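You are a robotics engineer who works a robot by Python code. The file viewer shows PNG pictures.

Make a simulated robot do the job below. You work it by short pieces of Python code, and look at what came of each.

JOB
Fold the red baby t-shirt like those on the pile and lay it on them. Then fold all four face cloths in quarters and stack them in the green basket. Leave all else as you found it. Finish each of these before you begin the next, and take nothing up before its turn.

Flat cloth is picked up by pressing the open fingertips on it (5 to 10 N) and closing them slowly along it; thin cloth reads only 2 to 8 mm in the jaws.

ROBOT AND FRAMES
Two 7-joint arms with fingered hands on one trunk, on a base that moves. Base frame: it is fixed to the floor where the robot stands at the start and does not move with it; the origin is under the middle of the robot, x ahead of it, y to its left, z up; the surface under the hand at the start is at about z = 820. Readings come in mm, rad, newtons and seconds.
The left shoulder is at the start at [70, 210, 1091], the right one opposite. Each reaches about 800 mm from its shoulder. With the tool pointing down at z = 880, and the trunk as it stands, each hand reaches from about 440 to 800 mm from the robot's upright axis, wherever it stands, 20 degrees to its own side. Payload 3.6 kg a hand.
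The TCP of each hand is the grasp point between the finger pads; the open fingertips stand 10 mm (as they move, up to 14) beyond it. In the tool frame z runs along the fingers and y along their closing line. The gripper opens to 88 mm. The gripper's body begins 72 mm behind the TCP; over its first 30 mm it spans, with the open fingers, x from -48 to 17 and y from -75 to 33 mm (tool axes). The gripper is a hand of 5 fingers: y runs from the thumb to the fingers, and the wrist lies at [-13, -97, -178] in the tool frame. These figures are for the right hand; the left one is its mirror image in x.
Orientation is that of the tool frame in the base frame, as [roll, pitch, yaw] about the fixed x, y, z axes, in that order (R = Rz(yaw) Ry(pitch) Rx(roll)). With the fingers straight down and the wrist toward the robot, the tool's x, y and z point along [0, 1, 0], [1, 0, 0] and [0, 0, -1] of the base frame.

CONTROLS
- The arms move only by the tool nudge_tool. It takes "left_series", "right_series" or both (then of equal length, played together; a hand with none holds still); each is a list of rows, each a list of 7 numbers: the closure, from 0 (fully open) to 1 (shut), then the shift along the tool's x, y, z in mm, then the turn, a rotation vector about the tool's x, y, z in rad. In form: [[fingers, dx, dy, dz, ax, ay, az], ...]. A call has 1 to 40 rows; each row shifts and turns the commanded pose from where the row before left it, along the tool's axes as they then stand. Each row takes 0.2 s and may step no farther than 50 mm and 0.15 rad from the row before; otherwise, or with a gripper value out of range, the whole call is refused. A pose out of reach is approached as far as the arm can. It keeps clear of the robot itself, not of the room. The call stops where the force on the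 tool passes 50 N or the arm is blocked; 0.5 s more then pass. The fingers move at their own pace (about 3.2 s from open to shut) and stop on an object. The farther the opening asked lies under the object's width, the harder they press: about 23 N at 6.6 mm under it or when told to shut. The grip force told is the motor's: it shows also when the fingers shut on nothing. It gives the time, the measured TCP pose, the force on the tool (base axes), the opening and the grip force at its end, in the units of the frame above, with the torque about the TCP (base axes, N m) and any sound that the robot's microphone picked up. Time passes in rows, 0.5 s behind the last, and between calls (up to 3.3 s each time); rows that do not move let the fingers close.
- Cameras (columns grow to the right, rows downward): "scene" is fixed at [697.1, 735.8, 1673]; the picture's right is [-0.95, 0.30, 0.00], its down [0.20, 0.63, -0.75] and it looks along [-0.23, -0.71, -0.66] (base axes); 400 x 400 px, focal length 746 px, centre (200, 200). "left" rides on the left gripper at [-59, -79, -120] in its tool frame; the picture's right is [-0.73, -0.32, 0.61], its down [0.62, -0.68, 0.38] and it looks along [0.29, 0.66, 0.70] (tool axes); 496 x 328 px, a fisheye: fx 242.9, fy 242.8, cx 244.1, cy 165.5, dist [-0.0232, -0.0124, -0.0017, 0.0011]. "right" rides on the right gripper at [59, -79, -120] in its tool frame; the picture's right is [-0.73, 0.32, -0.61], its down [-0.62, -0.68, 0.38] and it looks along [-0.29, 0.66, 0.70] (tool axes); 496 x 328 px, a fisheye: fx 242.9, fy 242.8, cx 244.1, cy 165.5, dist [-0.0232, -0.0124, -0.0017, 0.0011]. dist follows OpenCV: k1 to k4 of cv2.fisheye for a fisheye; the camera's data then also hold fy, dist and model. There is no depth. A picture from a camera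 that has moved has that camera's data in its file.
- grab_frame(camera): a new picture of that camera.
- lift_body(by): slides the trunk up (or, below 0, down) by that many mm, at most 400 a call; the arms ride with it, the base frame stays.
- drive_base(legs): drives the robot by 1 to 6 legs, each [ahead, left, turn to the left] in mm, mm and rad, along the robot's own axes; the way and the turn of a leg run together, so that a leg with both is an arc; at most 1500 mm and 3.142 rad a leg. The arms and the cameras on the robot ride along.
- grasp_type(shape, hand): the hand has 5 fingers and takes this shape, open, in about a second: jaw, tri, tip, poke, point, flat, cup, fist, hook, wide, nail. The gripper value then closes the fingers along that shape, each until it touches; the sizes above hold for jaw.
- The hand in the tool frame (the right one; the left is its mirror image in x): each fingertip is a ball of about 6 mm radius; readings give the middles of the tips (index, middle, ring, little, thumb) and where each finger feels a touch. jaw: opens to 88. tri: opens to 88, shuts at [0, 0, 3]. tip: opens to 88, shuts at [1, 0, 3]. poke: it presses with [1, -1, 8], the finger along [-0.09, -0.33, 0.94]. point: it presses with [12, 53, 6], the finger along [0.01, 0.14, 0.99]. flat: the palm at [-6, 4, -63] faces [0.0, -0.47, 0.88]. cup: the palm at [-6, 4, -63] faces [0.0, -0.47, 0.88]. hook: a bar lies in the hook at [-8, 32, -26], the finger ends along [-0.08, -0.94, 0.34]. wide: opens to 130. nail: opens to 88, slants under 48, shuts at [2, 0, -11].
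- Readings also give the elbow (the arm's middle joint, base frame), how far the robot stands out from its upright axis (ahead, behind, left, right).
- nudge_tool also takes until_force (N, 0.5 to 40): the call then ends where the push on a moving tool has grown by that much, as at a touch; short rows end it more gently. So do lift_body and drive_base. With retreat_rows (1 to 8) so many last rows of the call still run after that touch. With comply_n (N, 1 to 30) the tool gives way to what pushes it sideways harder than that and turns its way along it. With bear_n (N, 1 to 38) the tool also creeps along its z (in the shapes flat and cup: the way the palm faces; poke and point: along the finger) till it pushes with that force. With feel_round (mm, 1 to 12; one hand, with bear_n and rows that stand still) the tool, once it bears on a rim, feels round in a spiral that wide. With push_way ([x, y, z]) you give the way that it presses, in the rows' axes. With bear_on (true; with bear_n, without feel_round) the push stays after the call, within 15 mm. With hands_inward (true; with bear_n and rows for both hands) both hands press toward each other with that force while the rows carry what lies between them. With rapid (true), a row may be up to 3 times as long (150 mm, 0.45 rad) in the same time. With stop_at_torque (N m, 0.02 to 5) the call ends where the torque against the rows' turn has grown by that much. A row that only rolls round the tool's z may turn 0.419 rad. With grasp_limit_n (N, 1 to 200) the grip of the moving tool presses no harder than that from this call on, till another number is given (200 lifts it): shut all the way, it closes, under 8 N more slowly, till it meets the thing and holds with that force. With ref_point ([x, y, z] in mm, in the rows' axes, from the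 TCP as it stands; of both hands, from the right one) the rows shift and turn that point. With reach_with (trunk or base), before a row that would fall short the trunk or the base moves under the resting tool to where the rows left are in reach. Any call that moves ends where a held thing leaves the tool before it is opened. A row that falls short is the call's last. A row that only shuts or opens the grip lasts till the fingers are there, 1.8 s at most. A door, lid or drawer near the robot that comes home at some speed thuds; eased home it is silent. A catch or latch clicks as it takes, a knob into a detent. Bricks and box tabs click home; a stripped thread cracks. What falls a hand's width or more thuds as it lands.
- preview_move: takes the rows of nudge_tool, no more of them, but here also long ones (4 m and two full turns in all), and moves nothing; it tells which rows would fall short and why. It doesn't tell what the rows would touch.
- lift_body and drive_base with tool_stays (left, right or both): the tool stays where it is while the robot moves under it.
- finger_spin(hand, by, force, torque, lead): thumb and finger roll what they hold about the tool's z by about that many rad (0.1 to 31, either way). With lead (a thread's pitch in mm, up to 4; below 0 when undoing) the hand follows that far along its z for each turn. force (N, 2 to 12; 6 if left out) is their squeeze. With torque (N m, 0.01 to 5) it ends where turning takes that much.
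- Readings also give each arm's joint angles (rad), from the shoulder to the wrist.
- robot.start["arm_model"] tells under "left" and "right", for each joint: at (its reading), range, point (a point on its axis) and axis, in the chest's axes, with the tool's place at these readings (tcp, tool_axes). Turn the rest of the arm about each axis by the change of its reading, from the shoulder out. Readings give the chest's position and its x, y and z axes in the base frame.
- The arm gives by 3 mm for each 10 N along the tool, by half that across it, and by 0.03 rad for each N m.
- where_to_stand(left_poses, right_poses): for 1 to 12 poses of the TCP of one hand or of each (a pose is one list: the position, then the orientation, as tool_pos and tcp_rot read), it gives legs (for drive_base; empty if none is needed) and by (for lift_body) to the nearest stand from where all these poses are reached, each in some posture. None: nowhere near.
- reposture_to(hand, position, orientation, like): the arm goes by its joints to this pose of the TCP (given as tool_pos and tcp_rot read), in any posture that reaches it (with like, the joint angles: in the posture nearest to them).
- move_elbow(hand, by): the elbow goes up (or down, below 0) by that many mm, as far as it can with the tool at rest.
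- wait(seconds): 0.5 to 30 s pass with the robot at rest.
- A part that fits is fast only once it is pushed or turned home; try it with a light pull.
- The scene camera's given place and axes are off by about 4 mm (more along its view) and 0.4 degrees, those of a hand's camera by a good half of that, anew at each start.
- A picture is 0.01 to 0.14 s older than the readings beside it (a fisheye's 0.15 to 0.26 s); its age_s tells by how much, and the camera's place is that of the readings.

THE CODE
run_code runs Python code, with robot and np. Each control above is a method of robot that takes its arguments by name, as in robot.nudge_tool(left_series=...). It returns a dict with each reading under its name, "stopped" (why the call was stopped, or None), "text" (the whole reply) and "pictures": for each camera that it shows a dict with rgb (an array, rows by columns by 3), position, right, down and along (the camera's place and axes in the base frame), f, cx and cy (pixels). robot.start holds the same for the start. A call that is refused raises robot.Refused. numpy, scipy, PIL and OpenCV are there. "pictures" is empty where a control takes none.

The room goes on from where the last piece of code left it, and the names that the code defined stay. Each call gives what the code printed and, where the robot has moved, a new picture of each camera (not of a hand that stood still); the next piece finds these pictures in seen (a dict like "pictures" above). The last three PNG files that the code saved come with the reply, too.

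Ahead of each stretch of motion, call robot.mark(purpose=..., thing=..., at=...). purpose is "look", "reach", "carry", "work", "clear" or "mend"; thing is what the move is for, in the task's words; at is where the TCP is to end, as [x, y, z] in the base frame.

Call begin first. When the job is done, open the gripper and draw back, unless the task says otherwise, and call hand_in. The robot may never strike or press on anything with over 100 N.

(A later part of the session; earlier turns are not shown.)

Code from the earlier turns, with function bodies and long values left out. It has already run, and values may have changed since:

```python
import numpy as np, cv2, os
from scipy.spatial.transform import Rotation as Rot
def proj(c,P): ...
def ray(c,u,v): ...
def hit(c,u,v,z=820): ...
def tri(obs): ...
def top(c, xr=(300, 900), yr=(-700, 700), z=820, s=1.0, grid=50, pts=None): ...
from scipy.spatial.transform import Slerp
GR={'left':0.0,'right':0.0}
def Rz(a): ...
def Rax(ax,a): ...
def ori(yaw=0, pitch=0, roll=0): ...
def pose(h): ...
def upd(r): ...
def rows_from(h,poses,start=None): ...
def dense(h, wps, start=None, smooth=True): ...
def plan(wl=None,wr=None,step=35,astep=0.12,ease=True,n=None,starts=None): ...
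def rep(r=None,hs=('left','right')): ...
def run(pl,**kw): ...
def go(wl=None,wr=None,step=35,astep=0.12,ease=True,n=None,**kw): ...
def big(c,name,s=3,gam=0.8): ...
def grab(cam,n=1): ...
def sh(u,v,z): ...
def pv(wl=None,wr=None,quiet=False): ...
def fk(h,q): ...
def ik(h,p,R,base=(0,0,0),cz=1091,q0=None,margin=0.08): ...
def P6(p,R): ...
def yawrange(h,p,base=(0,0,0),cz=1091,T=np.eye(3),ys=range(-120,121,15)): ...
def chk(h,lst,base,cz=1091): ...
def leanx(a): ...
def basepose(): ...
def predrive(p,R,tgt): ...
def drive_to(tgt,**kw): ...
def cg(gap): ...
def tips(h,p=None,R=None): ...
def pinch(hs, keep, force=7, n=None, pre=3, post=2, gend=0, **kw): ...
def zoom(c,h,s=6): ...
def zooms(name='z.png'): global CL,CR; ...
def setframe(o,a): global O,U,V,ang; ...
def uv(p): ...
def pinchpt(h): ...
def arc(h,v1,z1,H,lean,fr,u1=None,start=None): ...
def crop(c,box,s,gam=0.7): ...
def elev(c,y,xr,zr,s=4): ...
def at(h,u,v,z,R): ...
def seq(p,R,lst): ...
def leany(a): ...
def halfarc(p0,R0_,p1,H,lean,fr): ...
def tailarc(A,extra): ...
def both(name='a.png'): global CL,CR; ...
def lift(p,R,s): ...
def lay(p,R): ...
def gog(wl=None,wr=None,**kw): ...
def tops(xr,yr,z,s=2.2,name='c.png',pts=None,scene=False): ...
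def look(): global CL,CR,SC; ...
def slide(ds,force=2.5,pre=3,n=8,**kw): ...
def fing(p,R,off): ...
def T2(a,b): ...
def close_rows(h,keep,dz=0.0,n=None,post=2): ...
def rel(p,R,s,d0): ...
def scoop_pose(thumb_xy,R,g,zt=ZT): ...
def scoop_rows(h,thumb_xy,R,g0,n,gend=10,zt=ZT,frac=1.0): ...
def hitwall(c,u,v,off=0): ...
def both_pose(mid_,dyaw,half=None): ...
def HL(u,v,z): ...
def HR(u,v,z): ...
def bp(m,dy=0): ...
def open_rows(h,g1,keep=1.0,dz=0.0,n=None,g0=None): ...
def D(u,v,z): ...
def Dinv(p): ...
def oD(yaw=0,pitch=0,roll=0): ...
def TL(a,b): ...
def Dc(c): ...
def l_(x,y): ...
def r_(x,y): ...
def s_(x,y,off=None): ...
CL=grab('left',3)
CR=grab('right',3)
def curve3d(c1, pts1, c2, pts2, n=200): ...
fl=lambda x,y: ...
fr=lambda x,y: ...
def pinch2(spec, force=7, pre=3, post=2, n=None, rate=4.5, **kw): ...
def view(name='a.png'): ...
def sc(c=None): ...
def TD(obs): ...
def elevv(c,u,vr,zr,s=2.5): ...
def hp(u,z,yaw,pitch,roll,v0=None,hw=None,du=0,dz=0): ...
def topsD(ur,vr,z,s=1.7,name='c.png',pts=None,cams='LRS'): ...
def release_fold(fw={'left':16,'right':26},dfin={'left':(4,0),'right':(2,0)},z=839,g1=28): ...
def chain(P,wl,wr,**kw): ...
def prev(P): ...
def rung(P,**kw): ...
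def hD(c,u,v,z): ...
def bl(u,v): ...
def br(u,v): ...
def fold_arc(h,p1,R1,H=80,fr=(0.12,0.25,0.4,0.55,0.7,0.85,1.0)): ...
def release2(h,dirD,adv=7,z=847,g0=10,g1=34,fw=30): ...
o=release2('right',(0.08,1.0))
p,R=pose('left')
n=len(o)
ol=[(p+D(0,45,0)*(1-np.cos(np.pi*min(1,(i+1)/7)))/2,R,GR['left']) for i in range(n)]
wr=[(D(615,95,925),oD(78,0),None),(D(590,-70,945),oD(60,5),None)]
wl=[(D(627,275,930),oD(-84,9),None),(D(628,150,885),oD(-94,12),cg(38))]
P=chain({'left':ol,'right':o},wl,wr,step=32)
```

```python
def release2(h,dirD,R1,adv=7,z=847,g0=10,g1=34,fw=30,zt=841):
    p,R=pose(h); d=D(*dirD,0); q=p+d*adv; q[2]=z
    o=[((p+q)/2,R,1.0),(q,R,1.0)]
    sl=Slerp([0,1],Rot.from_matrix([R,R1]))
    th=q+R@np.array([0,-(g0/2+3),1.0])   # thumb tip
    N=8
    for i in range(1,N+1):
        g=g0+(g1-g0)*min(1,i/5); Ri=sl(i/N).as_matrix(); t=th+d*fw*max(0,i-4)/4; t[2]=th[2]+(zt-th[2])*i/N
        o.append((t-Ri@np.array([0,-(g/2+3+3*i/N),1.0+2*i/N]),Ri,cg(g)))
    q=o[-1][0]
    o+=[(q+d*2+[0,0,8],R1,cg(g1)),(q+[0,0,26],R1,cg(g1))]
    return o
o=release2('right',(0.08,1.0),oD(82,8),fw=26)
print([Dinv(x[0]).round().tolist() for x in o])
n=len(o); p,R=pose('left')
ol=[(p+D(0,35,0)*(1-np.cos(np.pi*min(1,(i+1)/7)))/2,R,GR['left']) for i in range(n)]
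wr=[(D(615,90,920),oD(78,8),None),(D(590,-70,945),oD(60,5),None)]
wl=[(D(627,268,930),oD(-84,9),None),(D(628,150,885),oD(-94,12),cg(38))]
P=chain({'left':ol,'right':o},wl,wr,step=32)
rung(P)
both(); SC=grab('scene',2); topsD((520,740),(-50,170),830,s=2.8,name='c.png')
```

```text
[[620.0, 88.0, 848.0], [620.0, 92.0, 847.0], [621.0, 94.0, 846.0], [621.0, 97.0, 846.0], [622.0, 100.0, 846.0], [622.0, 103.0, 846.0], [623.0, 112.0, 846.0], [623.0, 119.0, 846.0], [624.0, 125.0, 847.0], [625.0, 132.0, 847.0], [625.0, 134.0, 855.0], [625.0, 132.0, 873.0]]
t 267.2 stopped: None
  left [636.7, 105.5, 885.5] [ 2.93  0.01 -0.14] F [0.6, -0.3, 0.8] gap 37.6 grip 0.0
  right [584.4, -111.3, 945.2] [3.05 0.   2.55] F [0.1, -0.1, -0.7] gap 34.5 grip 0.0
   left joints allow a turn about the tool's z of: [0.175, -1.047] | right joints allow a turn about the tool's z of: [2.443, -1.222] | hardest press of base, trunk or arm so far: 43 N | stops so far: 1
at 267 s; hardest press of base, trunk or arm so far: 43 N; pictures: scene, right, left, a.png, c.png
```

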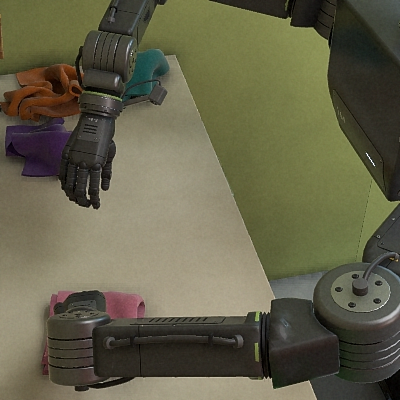

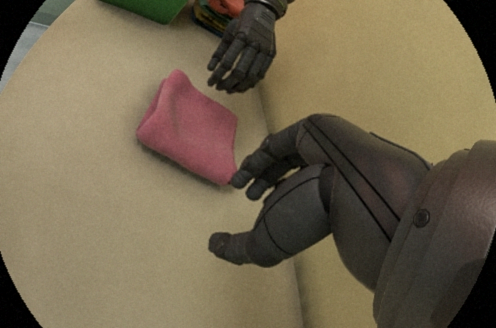

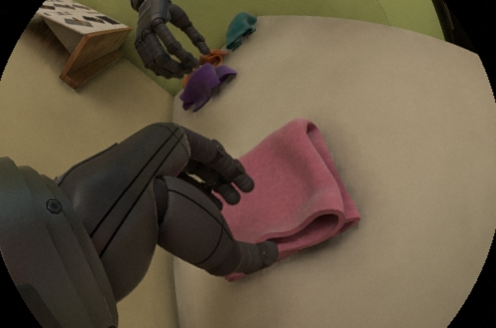

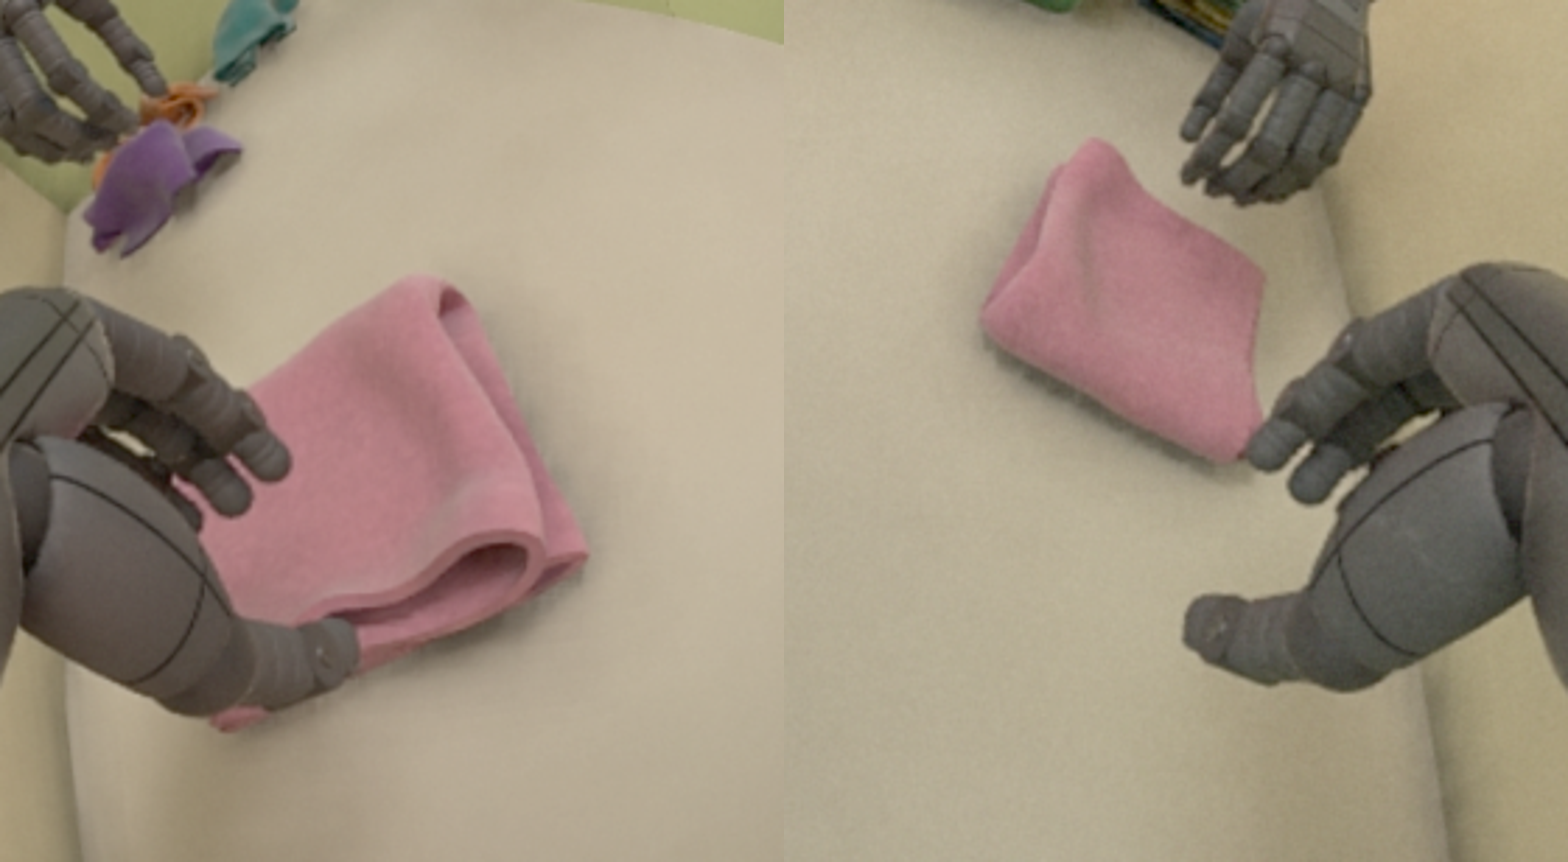

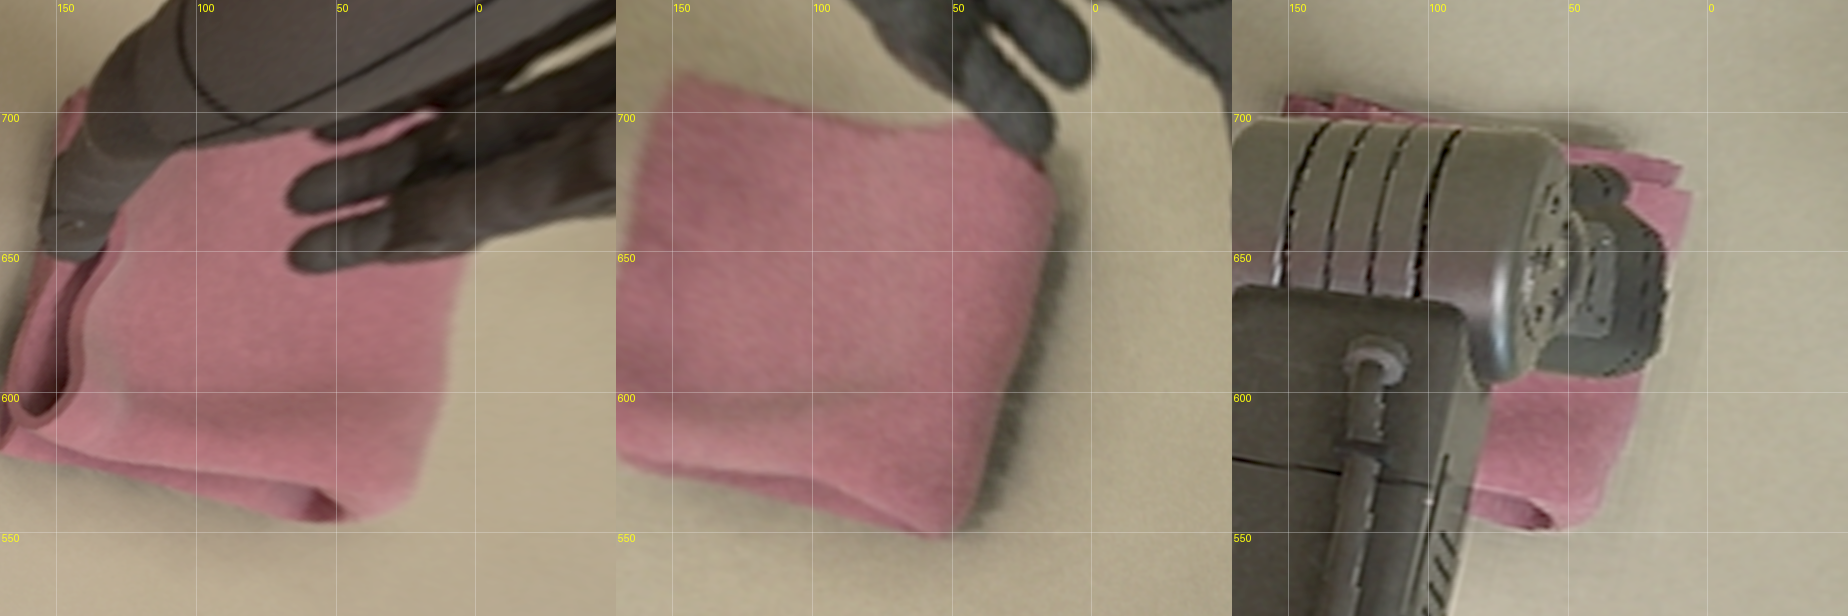

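```python
topsD((550,730),(90,210),823,s=5,name='c.png',cams='L'); crop(CL,(200,100,400,300),5,0.6).save('a.png')
print(hD(*bl(585,562),823),hD(*bl(222,730),823))
```

```text
[580.8 168.2 823. ] [709.8 140.5 823. ]
at 267 s; hardest press of base, trunk or arm so far: 43 N; pictures: c.png, a.png
```

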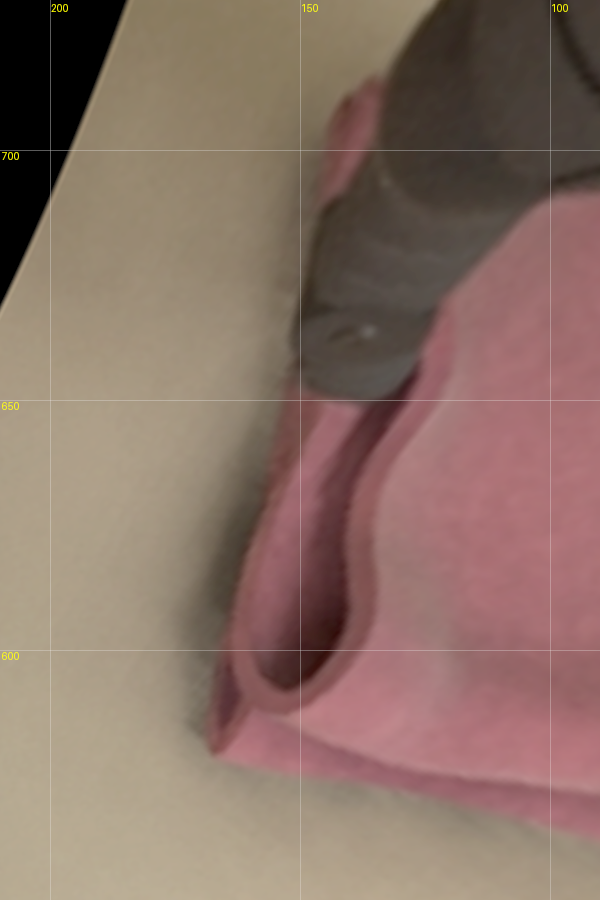

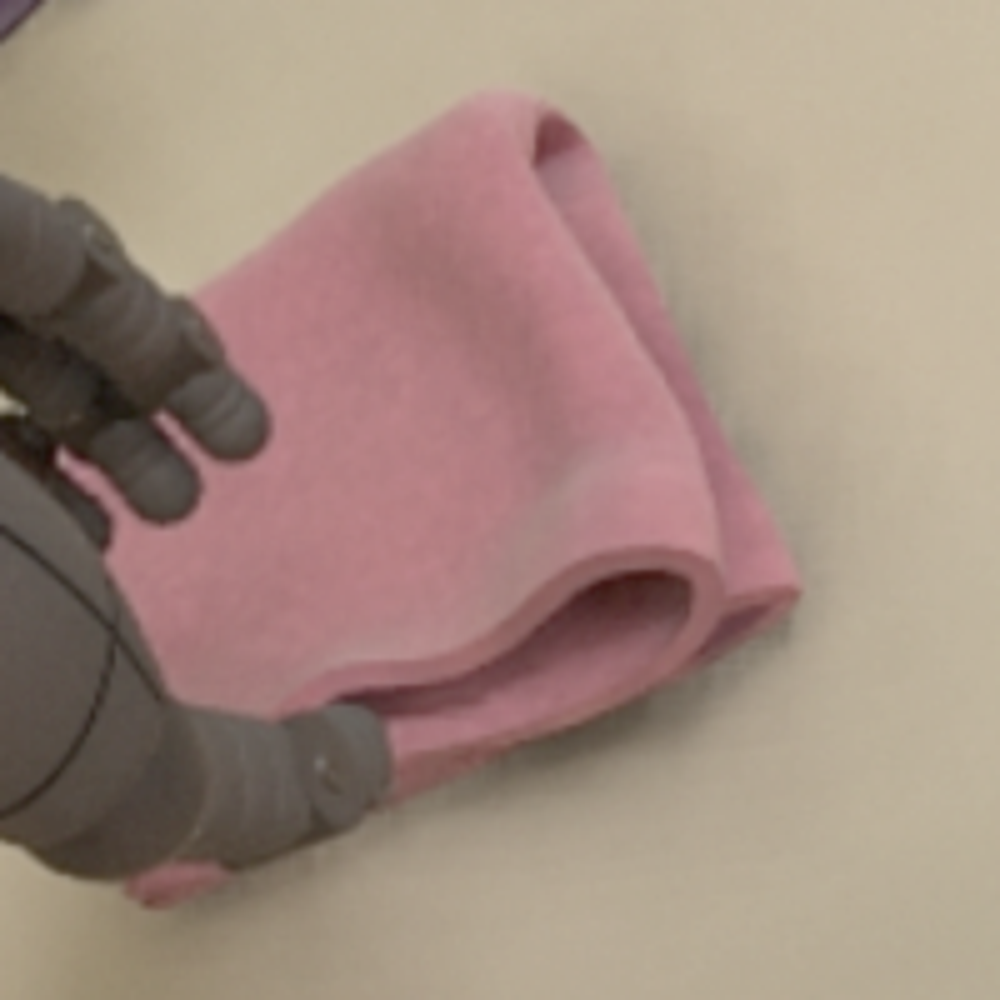

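```python
R=oD(-100,13); g=38
pt=scoop_pose(D(644,162,0)[:2],R,g,zt=827.5); print(Dinv(pt))
robot.mark(purpose='reach',thing='open edge of the folded pink face cloth',at=[float(v) for v in pt])
gog([(pt+[0,0,18],R,cg(g)),(pt+[0,0,1.5],R,cg(g))],None,step=14)
robot.mark(purpose='work',thing='pinch all four layers of the pink face cloth',at=[float(v) for v in pt])
pinch2({'left':dict(keep=-0.6)},force=7,pre=2,grasp_limit_n=16)
both()
```

```text
[639.84818503 138.45388723 835.07251649]
t 268.7 stopped: None
  left [648.2, 92.9, 837.7] [ 2.91 -0.   -0.25] F [0.8, 0.4, 3.0] gap 37.6 grip 0.0
   left joints allow a turn about the tool's z of: [0.0, -1.222] | hardest press of base, trunk or arm so far: 43 N | stops so far: 1
t 271.8 stopped: None
  left [650.1, 99.3, 836.4] [ 2.91 -0.   -0.25] F [0.4, -3.2, 9.8] gap 15.0 grip 15.8
   left_mean force: [-0.27, -3.32, 9.73] | right_mean force: [-0.01, -0.14, -0.6] | left joints allow a turn about the tool's z of: [0.0, -1.222] | hardest press of base, trunk or arm so far: 43 N | stops so far: 1
left [[-4.4, 16.2, 4.1], [8.1, 13.9, 3.4], [23.4, 11.5, 1.4], [37.3, 10.9, -9.4], [-1.5, -6.2, -0.2]]
at 272 s; hardest press of base, trunk or arm so far: 43 N; pictures: scene, left, a.png
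```

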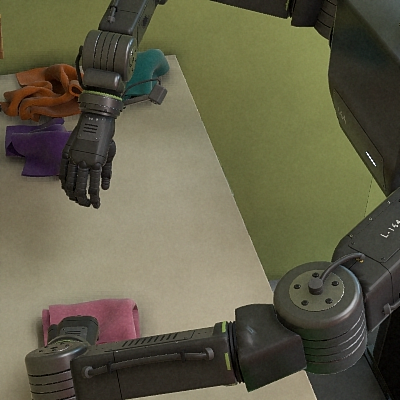

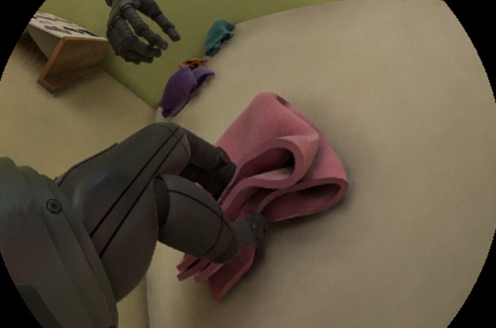

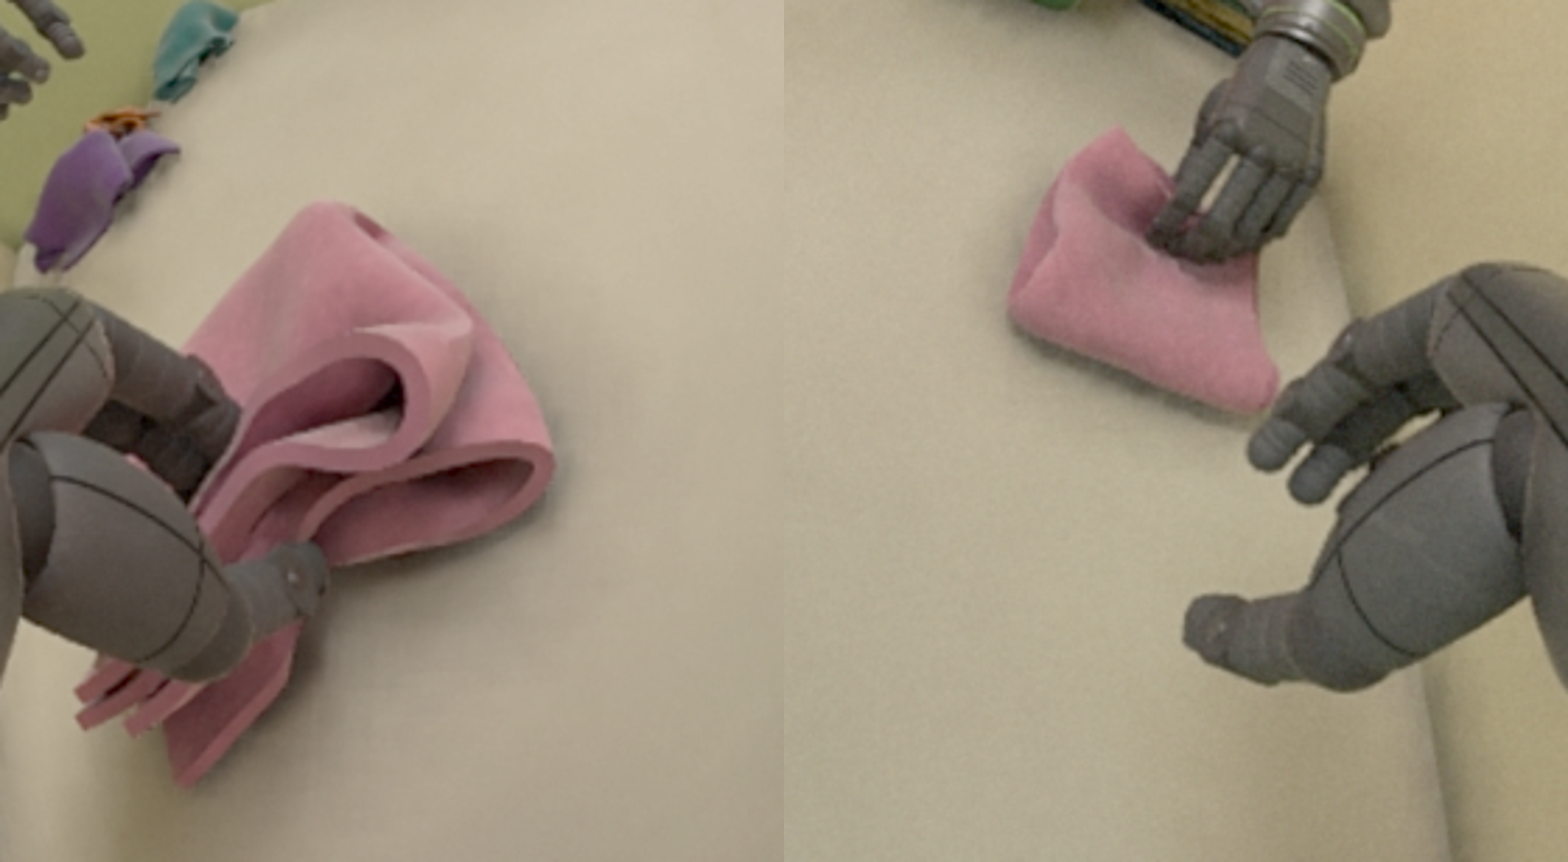

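```python
p,R=pose('left')
wl=[(p+D(0,-4,40),R,None),(D(615,160,940),oD(-80,15),None),(D(570,235,1020),oD(-50,20),None)]
robot.mark(purpose='carry',thing='folded pink face cloth to the green basket',at=[float(v) for v in D(455,457,845)])
gog(wl,None,step=30)
view()
big(CL,'b.png',3,0.6)
```

```text
t 274.5 stopped: None
  left [584.1, 195.1, 1016.8] [ 2.8  -0.    0.63] F [0.1, -0.5, 0.3] gap 10.7 grip 15.9
   left joints allow a turn about the tool's z of: [0.873, -1.571] | hardest press of base, trunk or arm so far: 43 N | stops so far: 1
at 276 s; hardest press of base, trunk or arm so far: 43 N; pictures: scene, left, b.png
```

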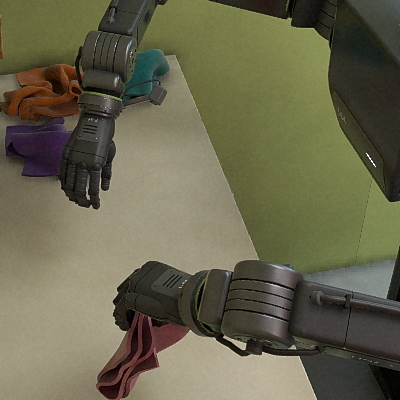

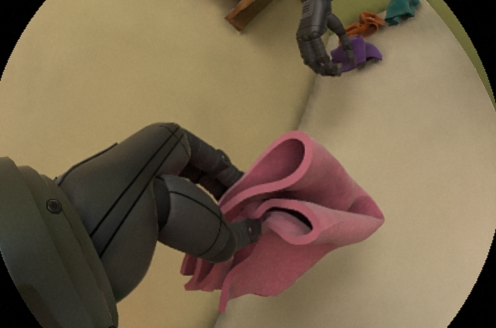

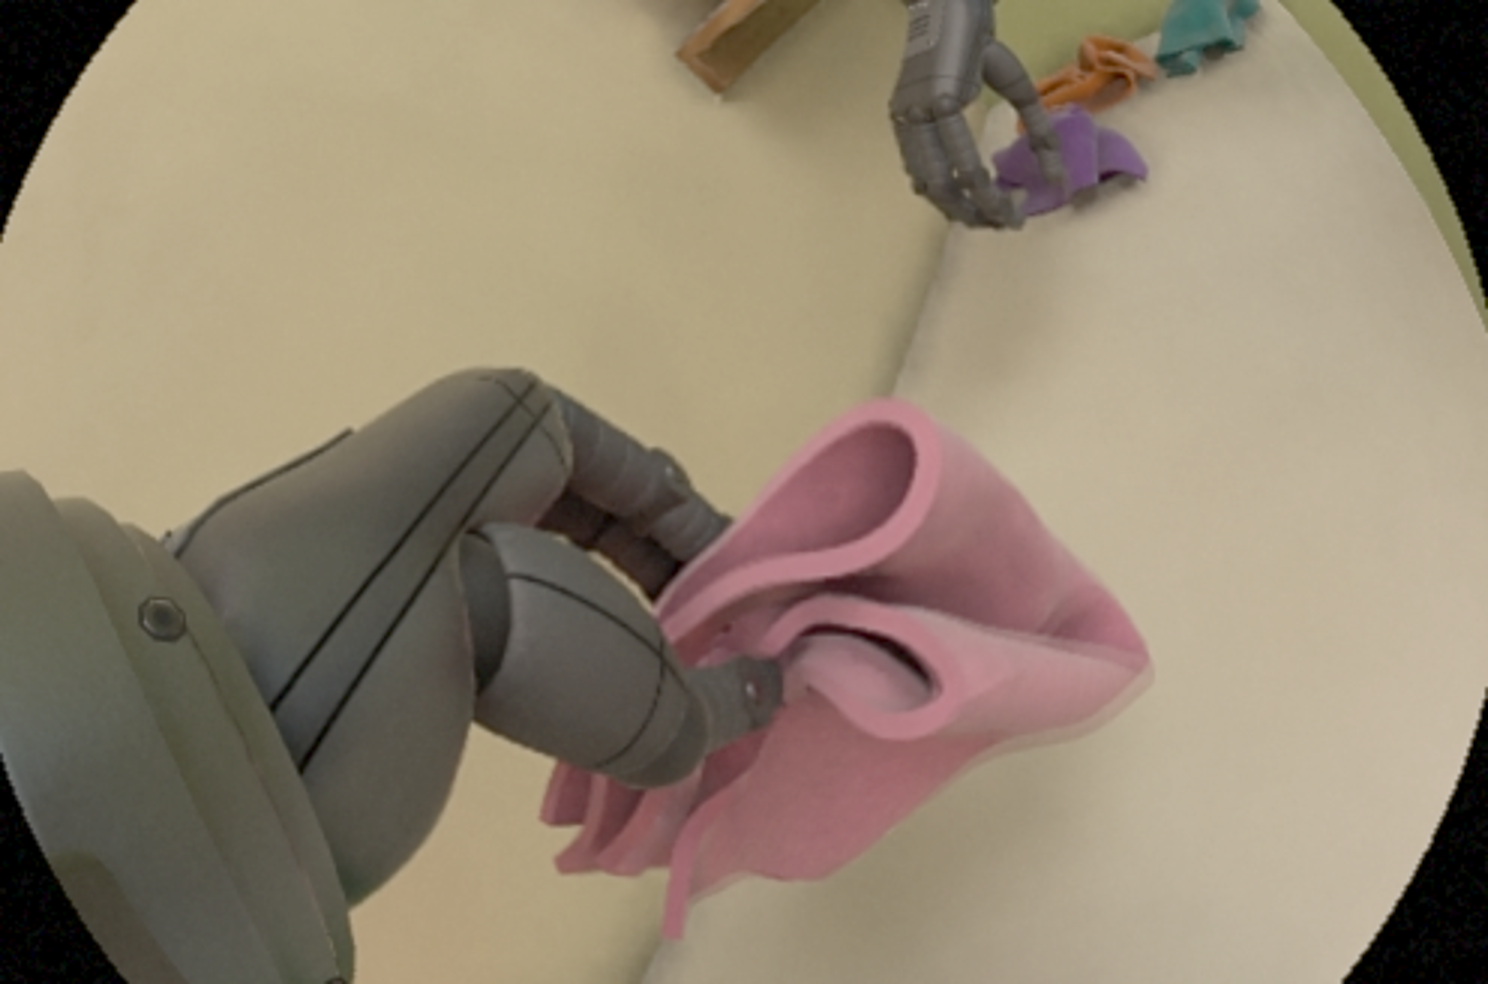

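```python
wl=[(D(535,320,1052),oD(-25,20),None),(D(508,420,1048),oD(-5,20),None),(D(505,455,1000),oD(0,20),None)]
pv([*wl,(D(508,457,935),oD(0,20),None),(D(455,457,850),oD(0,3),None)],None)
gog(wl,None,step=30)
look()
big(CL,'a.png',3,0.6); topsD((340,640),(290,620),910,s=2.4,cams='LR')
```

```text
every row is in reach
t 280.4 stopped: None
  left [535.5, 418.7, 1000.7] [ 2.79 -0.    1.5 ] F [-0.5, 0.3, 0.9] gap 6.6 grip 15.9
   left joints allow a turn about the tool's z of: [1.222, -1.047] | hardest press of base, trunk or arm so far: 43 N | stops so far: 1
at 281 s; hardest press of base, trunk or arm so far: 43 N; pictures: scene, left, a.png, c.png
```

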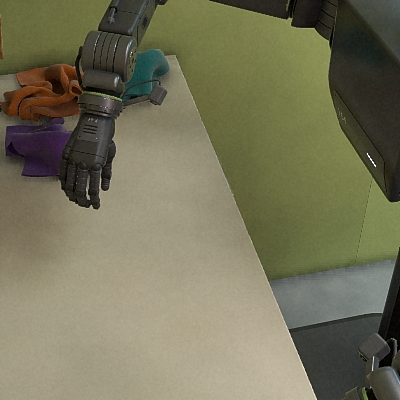

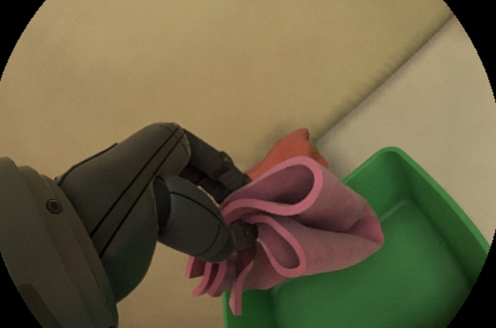

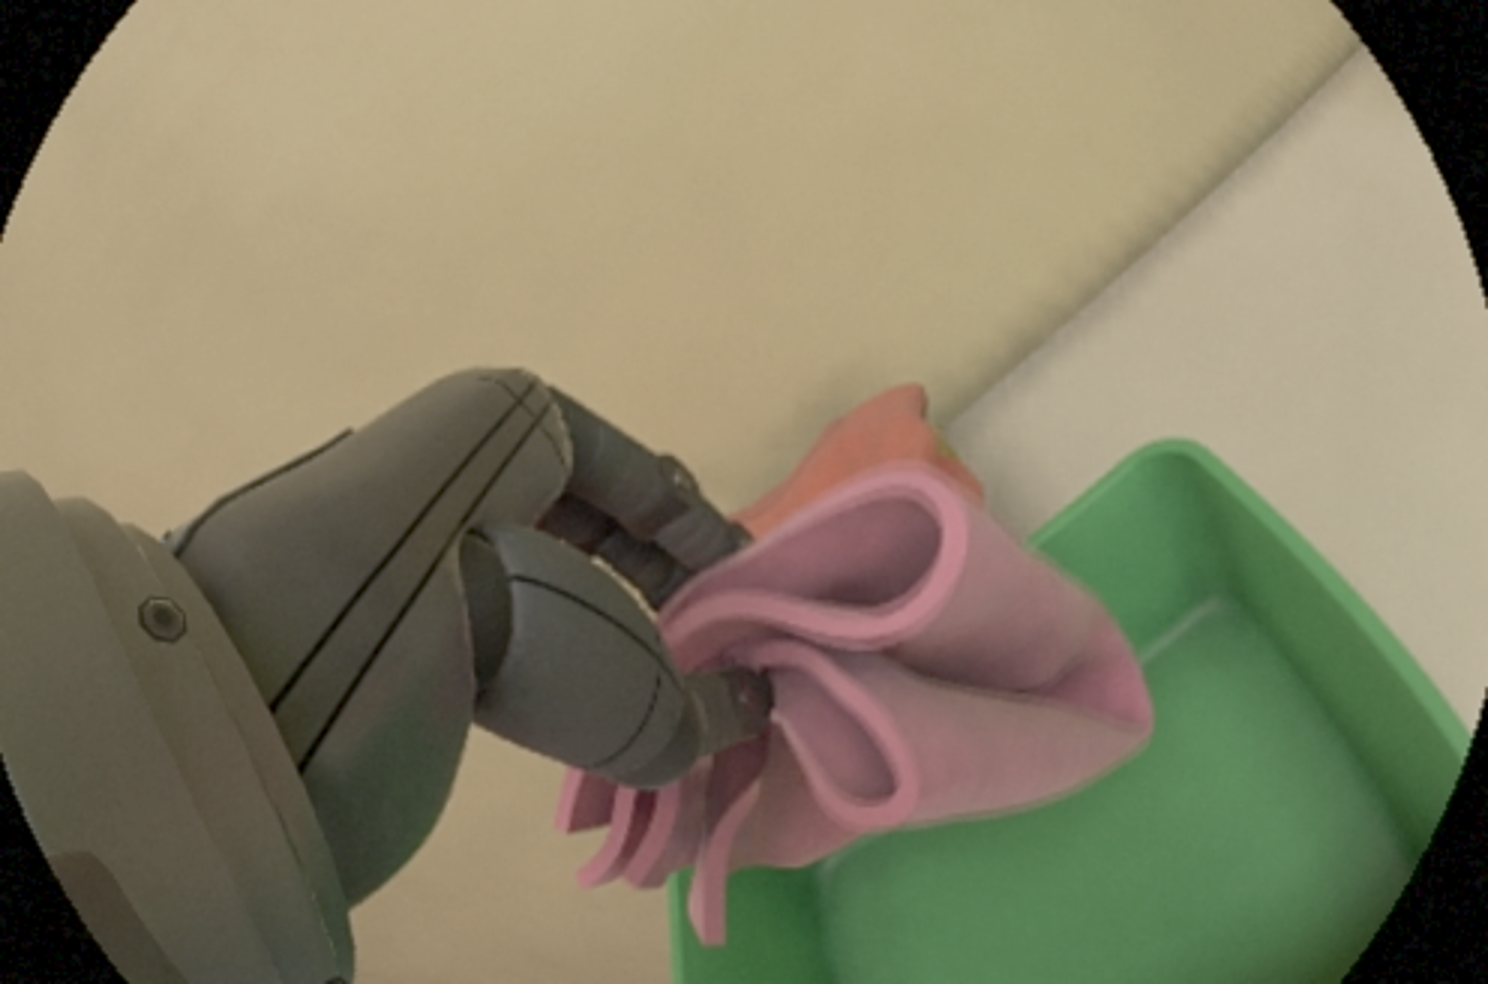

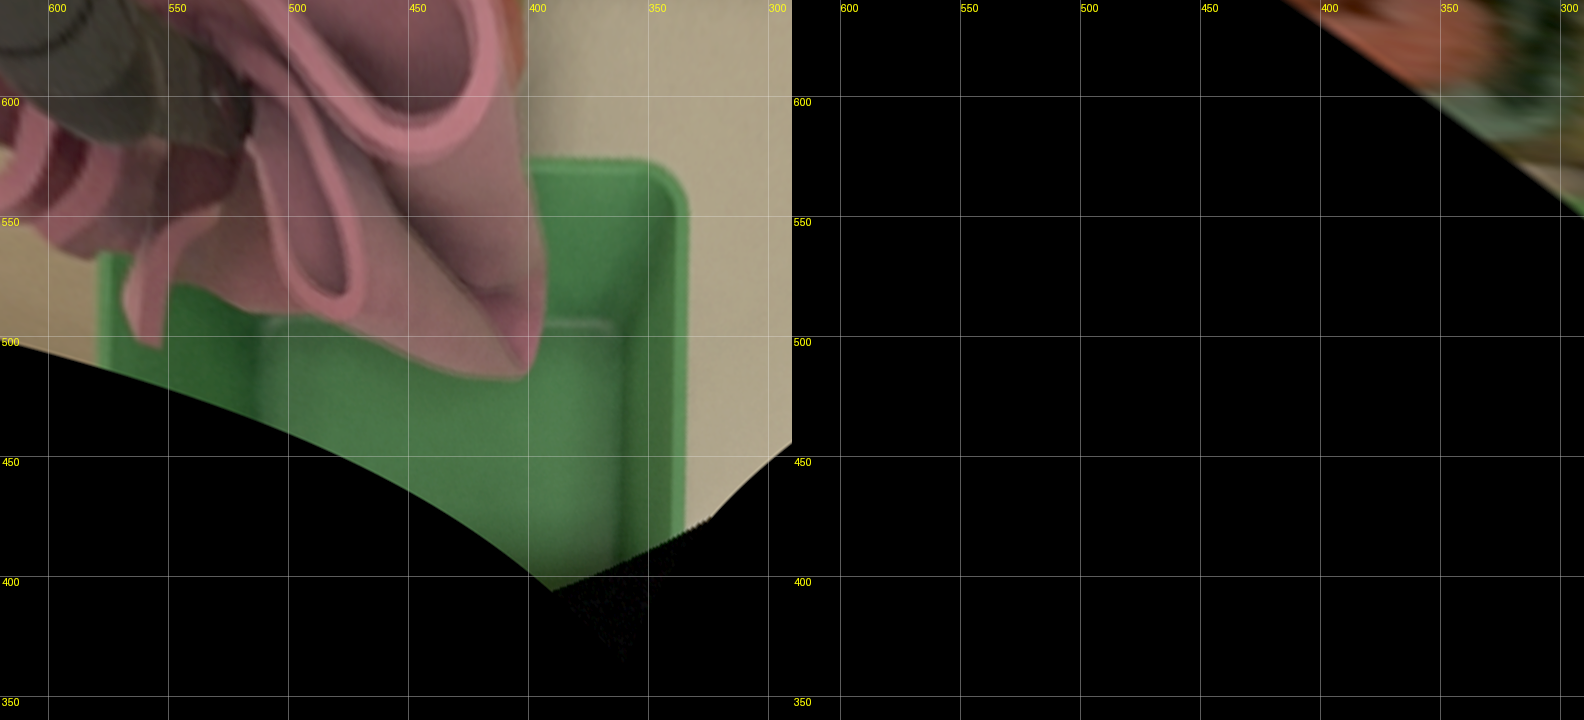

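```python
wl=[(D(538,453,965),oD(0,22),None),(D(548,453,932),oD(0,22),None),(D(535,453,918),oD(0,22),None),(D(503,453,905),oD(0,17),None),(D(474,453,880),oD(0,10),None),(D(457,453,852),oD(0,4),None)]
gog(wl,None,step=18,grasp_limit_n=10)
CL=grab('left',2)
big(CL,'a.png',3,0.6); topsD((340,640),(290,620),830,s=2.4,cams='L')
```

```text
t 284.1 stopped: None
  left [488.0, 419.7, 852.7] [ 3.07 -0.    1.5 ] F [0.4, -1.0, 1.3] gap 4.6 grip 10.1
   left joints allow a turn about the tool's z of: [1.396, -1.222] | hardest press of base, trunk or arm so far: 43 N | stops so far: 1
at 284 s; hardest press of base, trunk or arm so far: 43 N; pictures: scene, left, a.png, c.png
```

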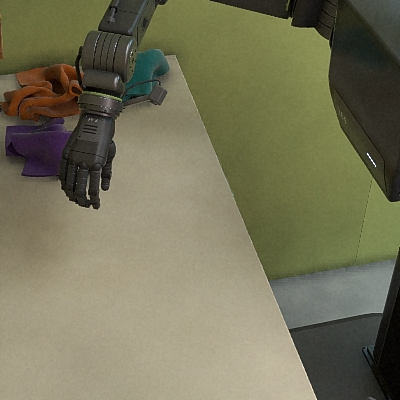

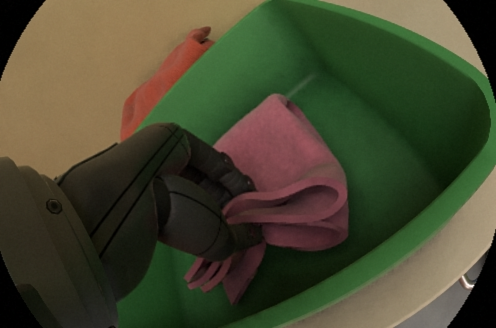

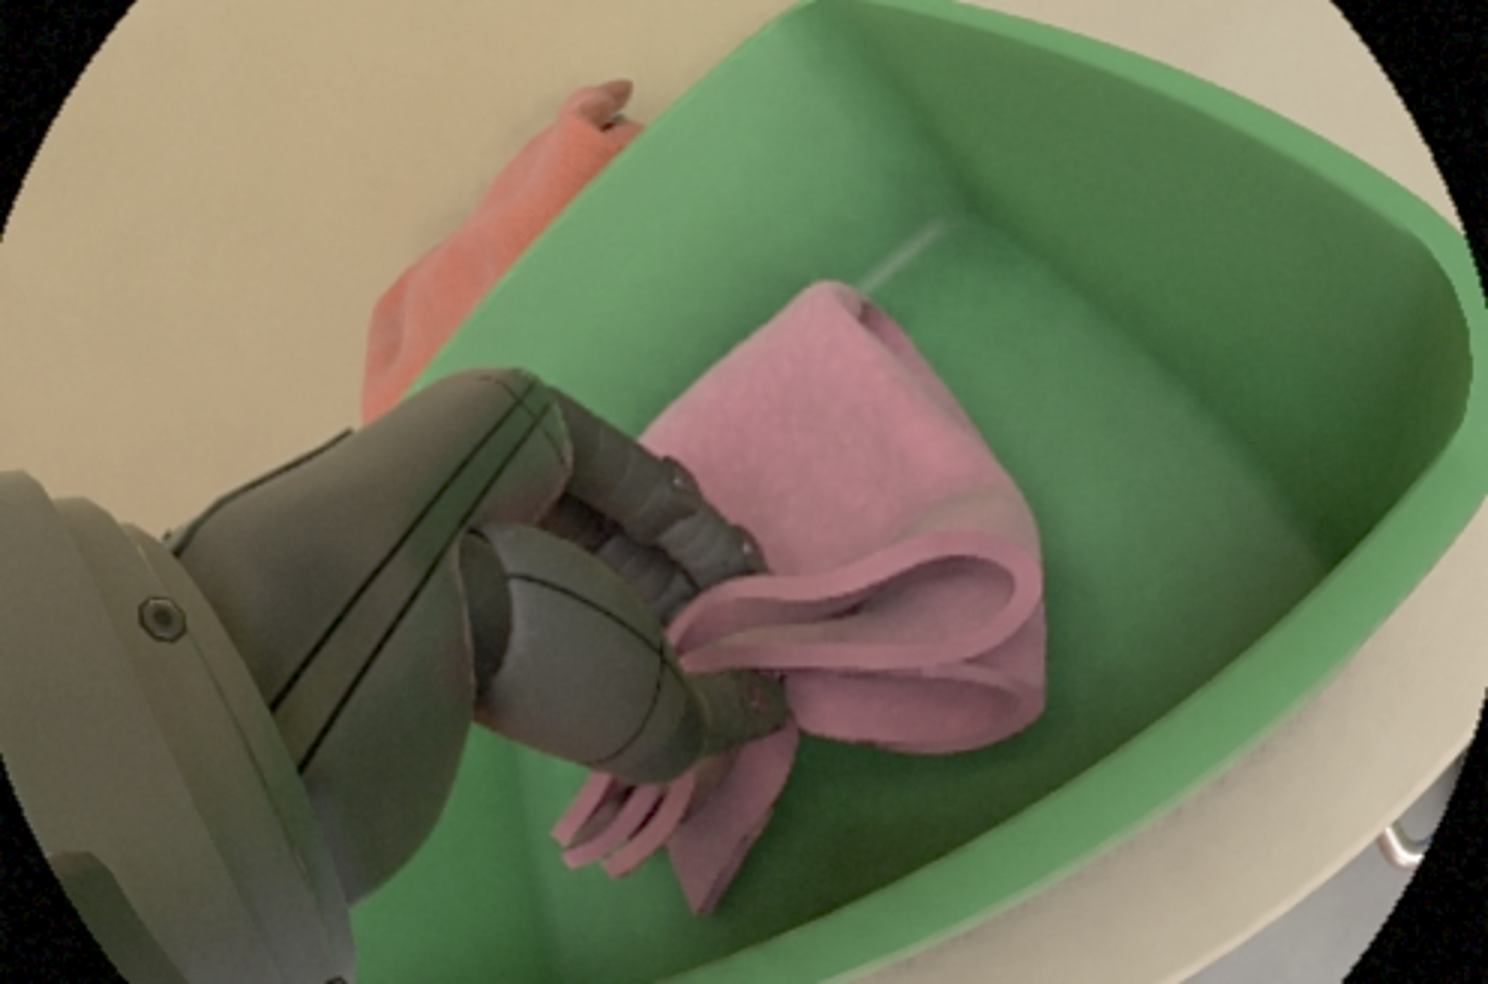

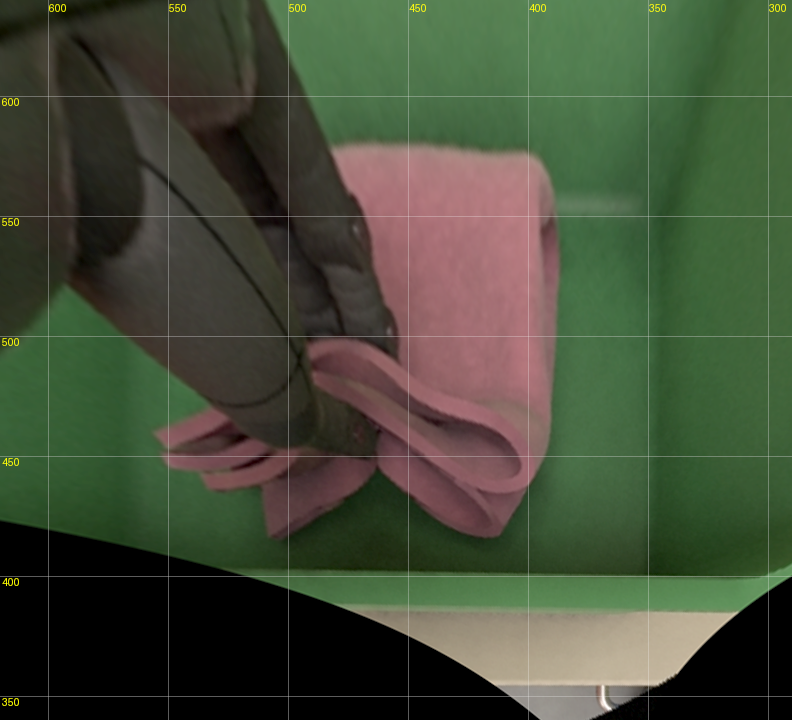

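```python
def release_basket(z,u1=447,g1=44,v=453):
    p,R=pose('left'); R1=oD(0,0); sl=Slerp([0,1],Rot.from_matrix([R,R1])); g0=8; o=[]
    q=D(u1,v,z)
    for i in range(1,8):
        o.append((p+(q-p)*i/7,sl(i/7).as_matrix(),cg(g0+(g1-g0)*i/7)))
    o+=[(q+D(-2,0,1),R1,cg(g1))]
    for du,dz in [(-4,10),(-5,26),(-4,50),(2,80),(8,105),(12,120)]: o.append((q+D(du,0,dz),R1,cg(g1)))
    return o
robot.mark(purpose='clear',thing='pink face cloth in the green basket',at=[float(v) for v in D(459,453,968)])
rung({'left':release_basket(849)})
CL=grab('left',2)
big(CL,'a.png',3,0.6); topsD((340,640),(290,620),835,s=2.4,cams='L')
```

```text
t 287.5 stopped: None
  left [489.5, 420.7, 968.9] [3.14 0.   1.5 ] F [0.5, -0.8, -0.5] gap 45.1 grip 0.1
   left joints allow a turn about the tool's z of: [0.873, -0.698] | hardest press of base, trunk or arm so far: 43 N | stops so far: 1
at 288 s; hardest press of base, trunk or arm so far: 43 N; pictures: scene, left, a.png, c.png
```

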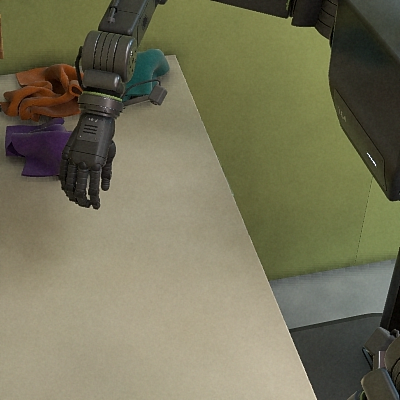

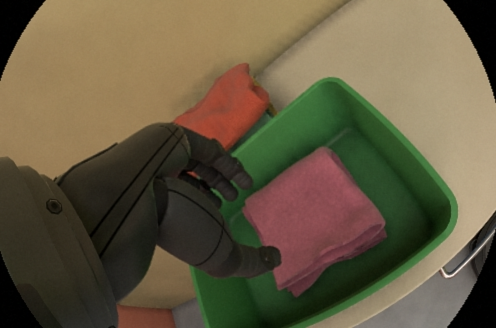

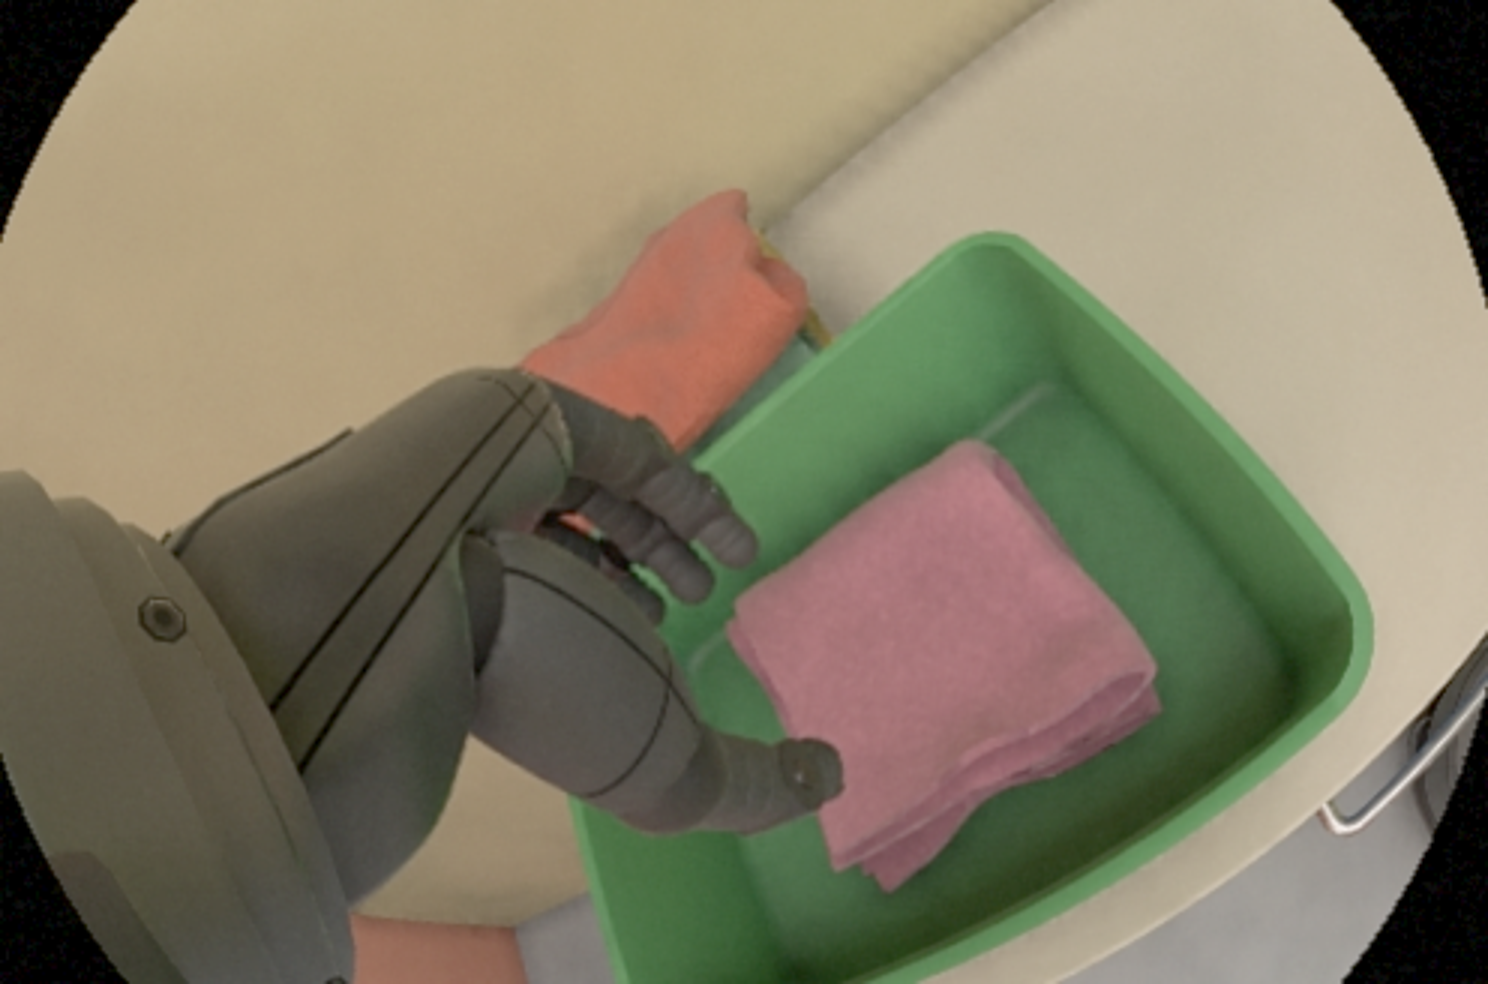

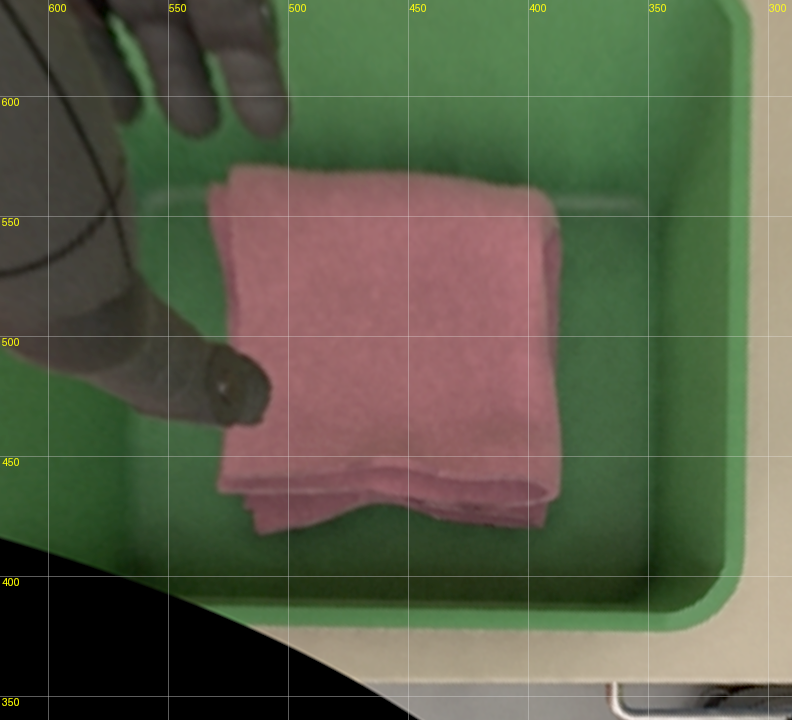

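```python
wl=[(D(500,350,1000),oD(-20,8),None),(D(560,170,990),oD(-45,15),cg(40))]
wr=[((560,-200,940),ori(5,5),None),((548,-290,900),ori(-40,8),cg(34))]
robot.mark(purpose='reach',thing='corner of the purple face cloth',at=[555,-305,835])
gog(wl,wr,step=35)
look(); big(CR,'a.png',3,0.6); crop(SC,(0,90,150,200),8,0.7).save('b.png')
```

```text
t 291.9 stopped: None
  left [569.8, 129.6, 989.7] [2.88 0.   0.71] F [0.0, -0.2, 1.0] gap 40.0 grip 0.1
  right [547.4, -290.4, 900.5] [3.   0.   0.87] F [-0.9, 0.1, 0.1] gap 34.5 grip 0.0
   left joints allow a turn about the tool's z of: [1.222, -2.618] | right joints allow a turn about the tool's z of: [1.047, -1.222] | hardest press of base, trunk or arm so far: 43 N | stops so far: 1
at 292 s; hardest press of base, trunk or arm so far: 43 N; pictures: scene, right, left, a.png, b.png
```

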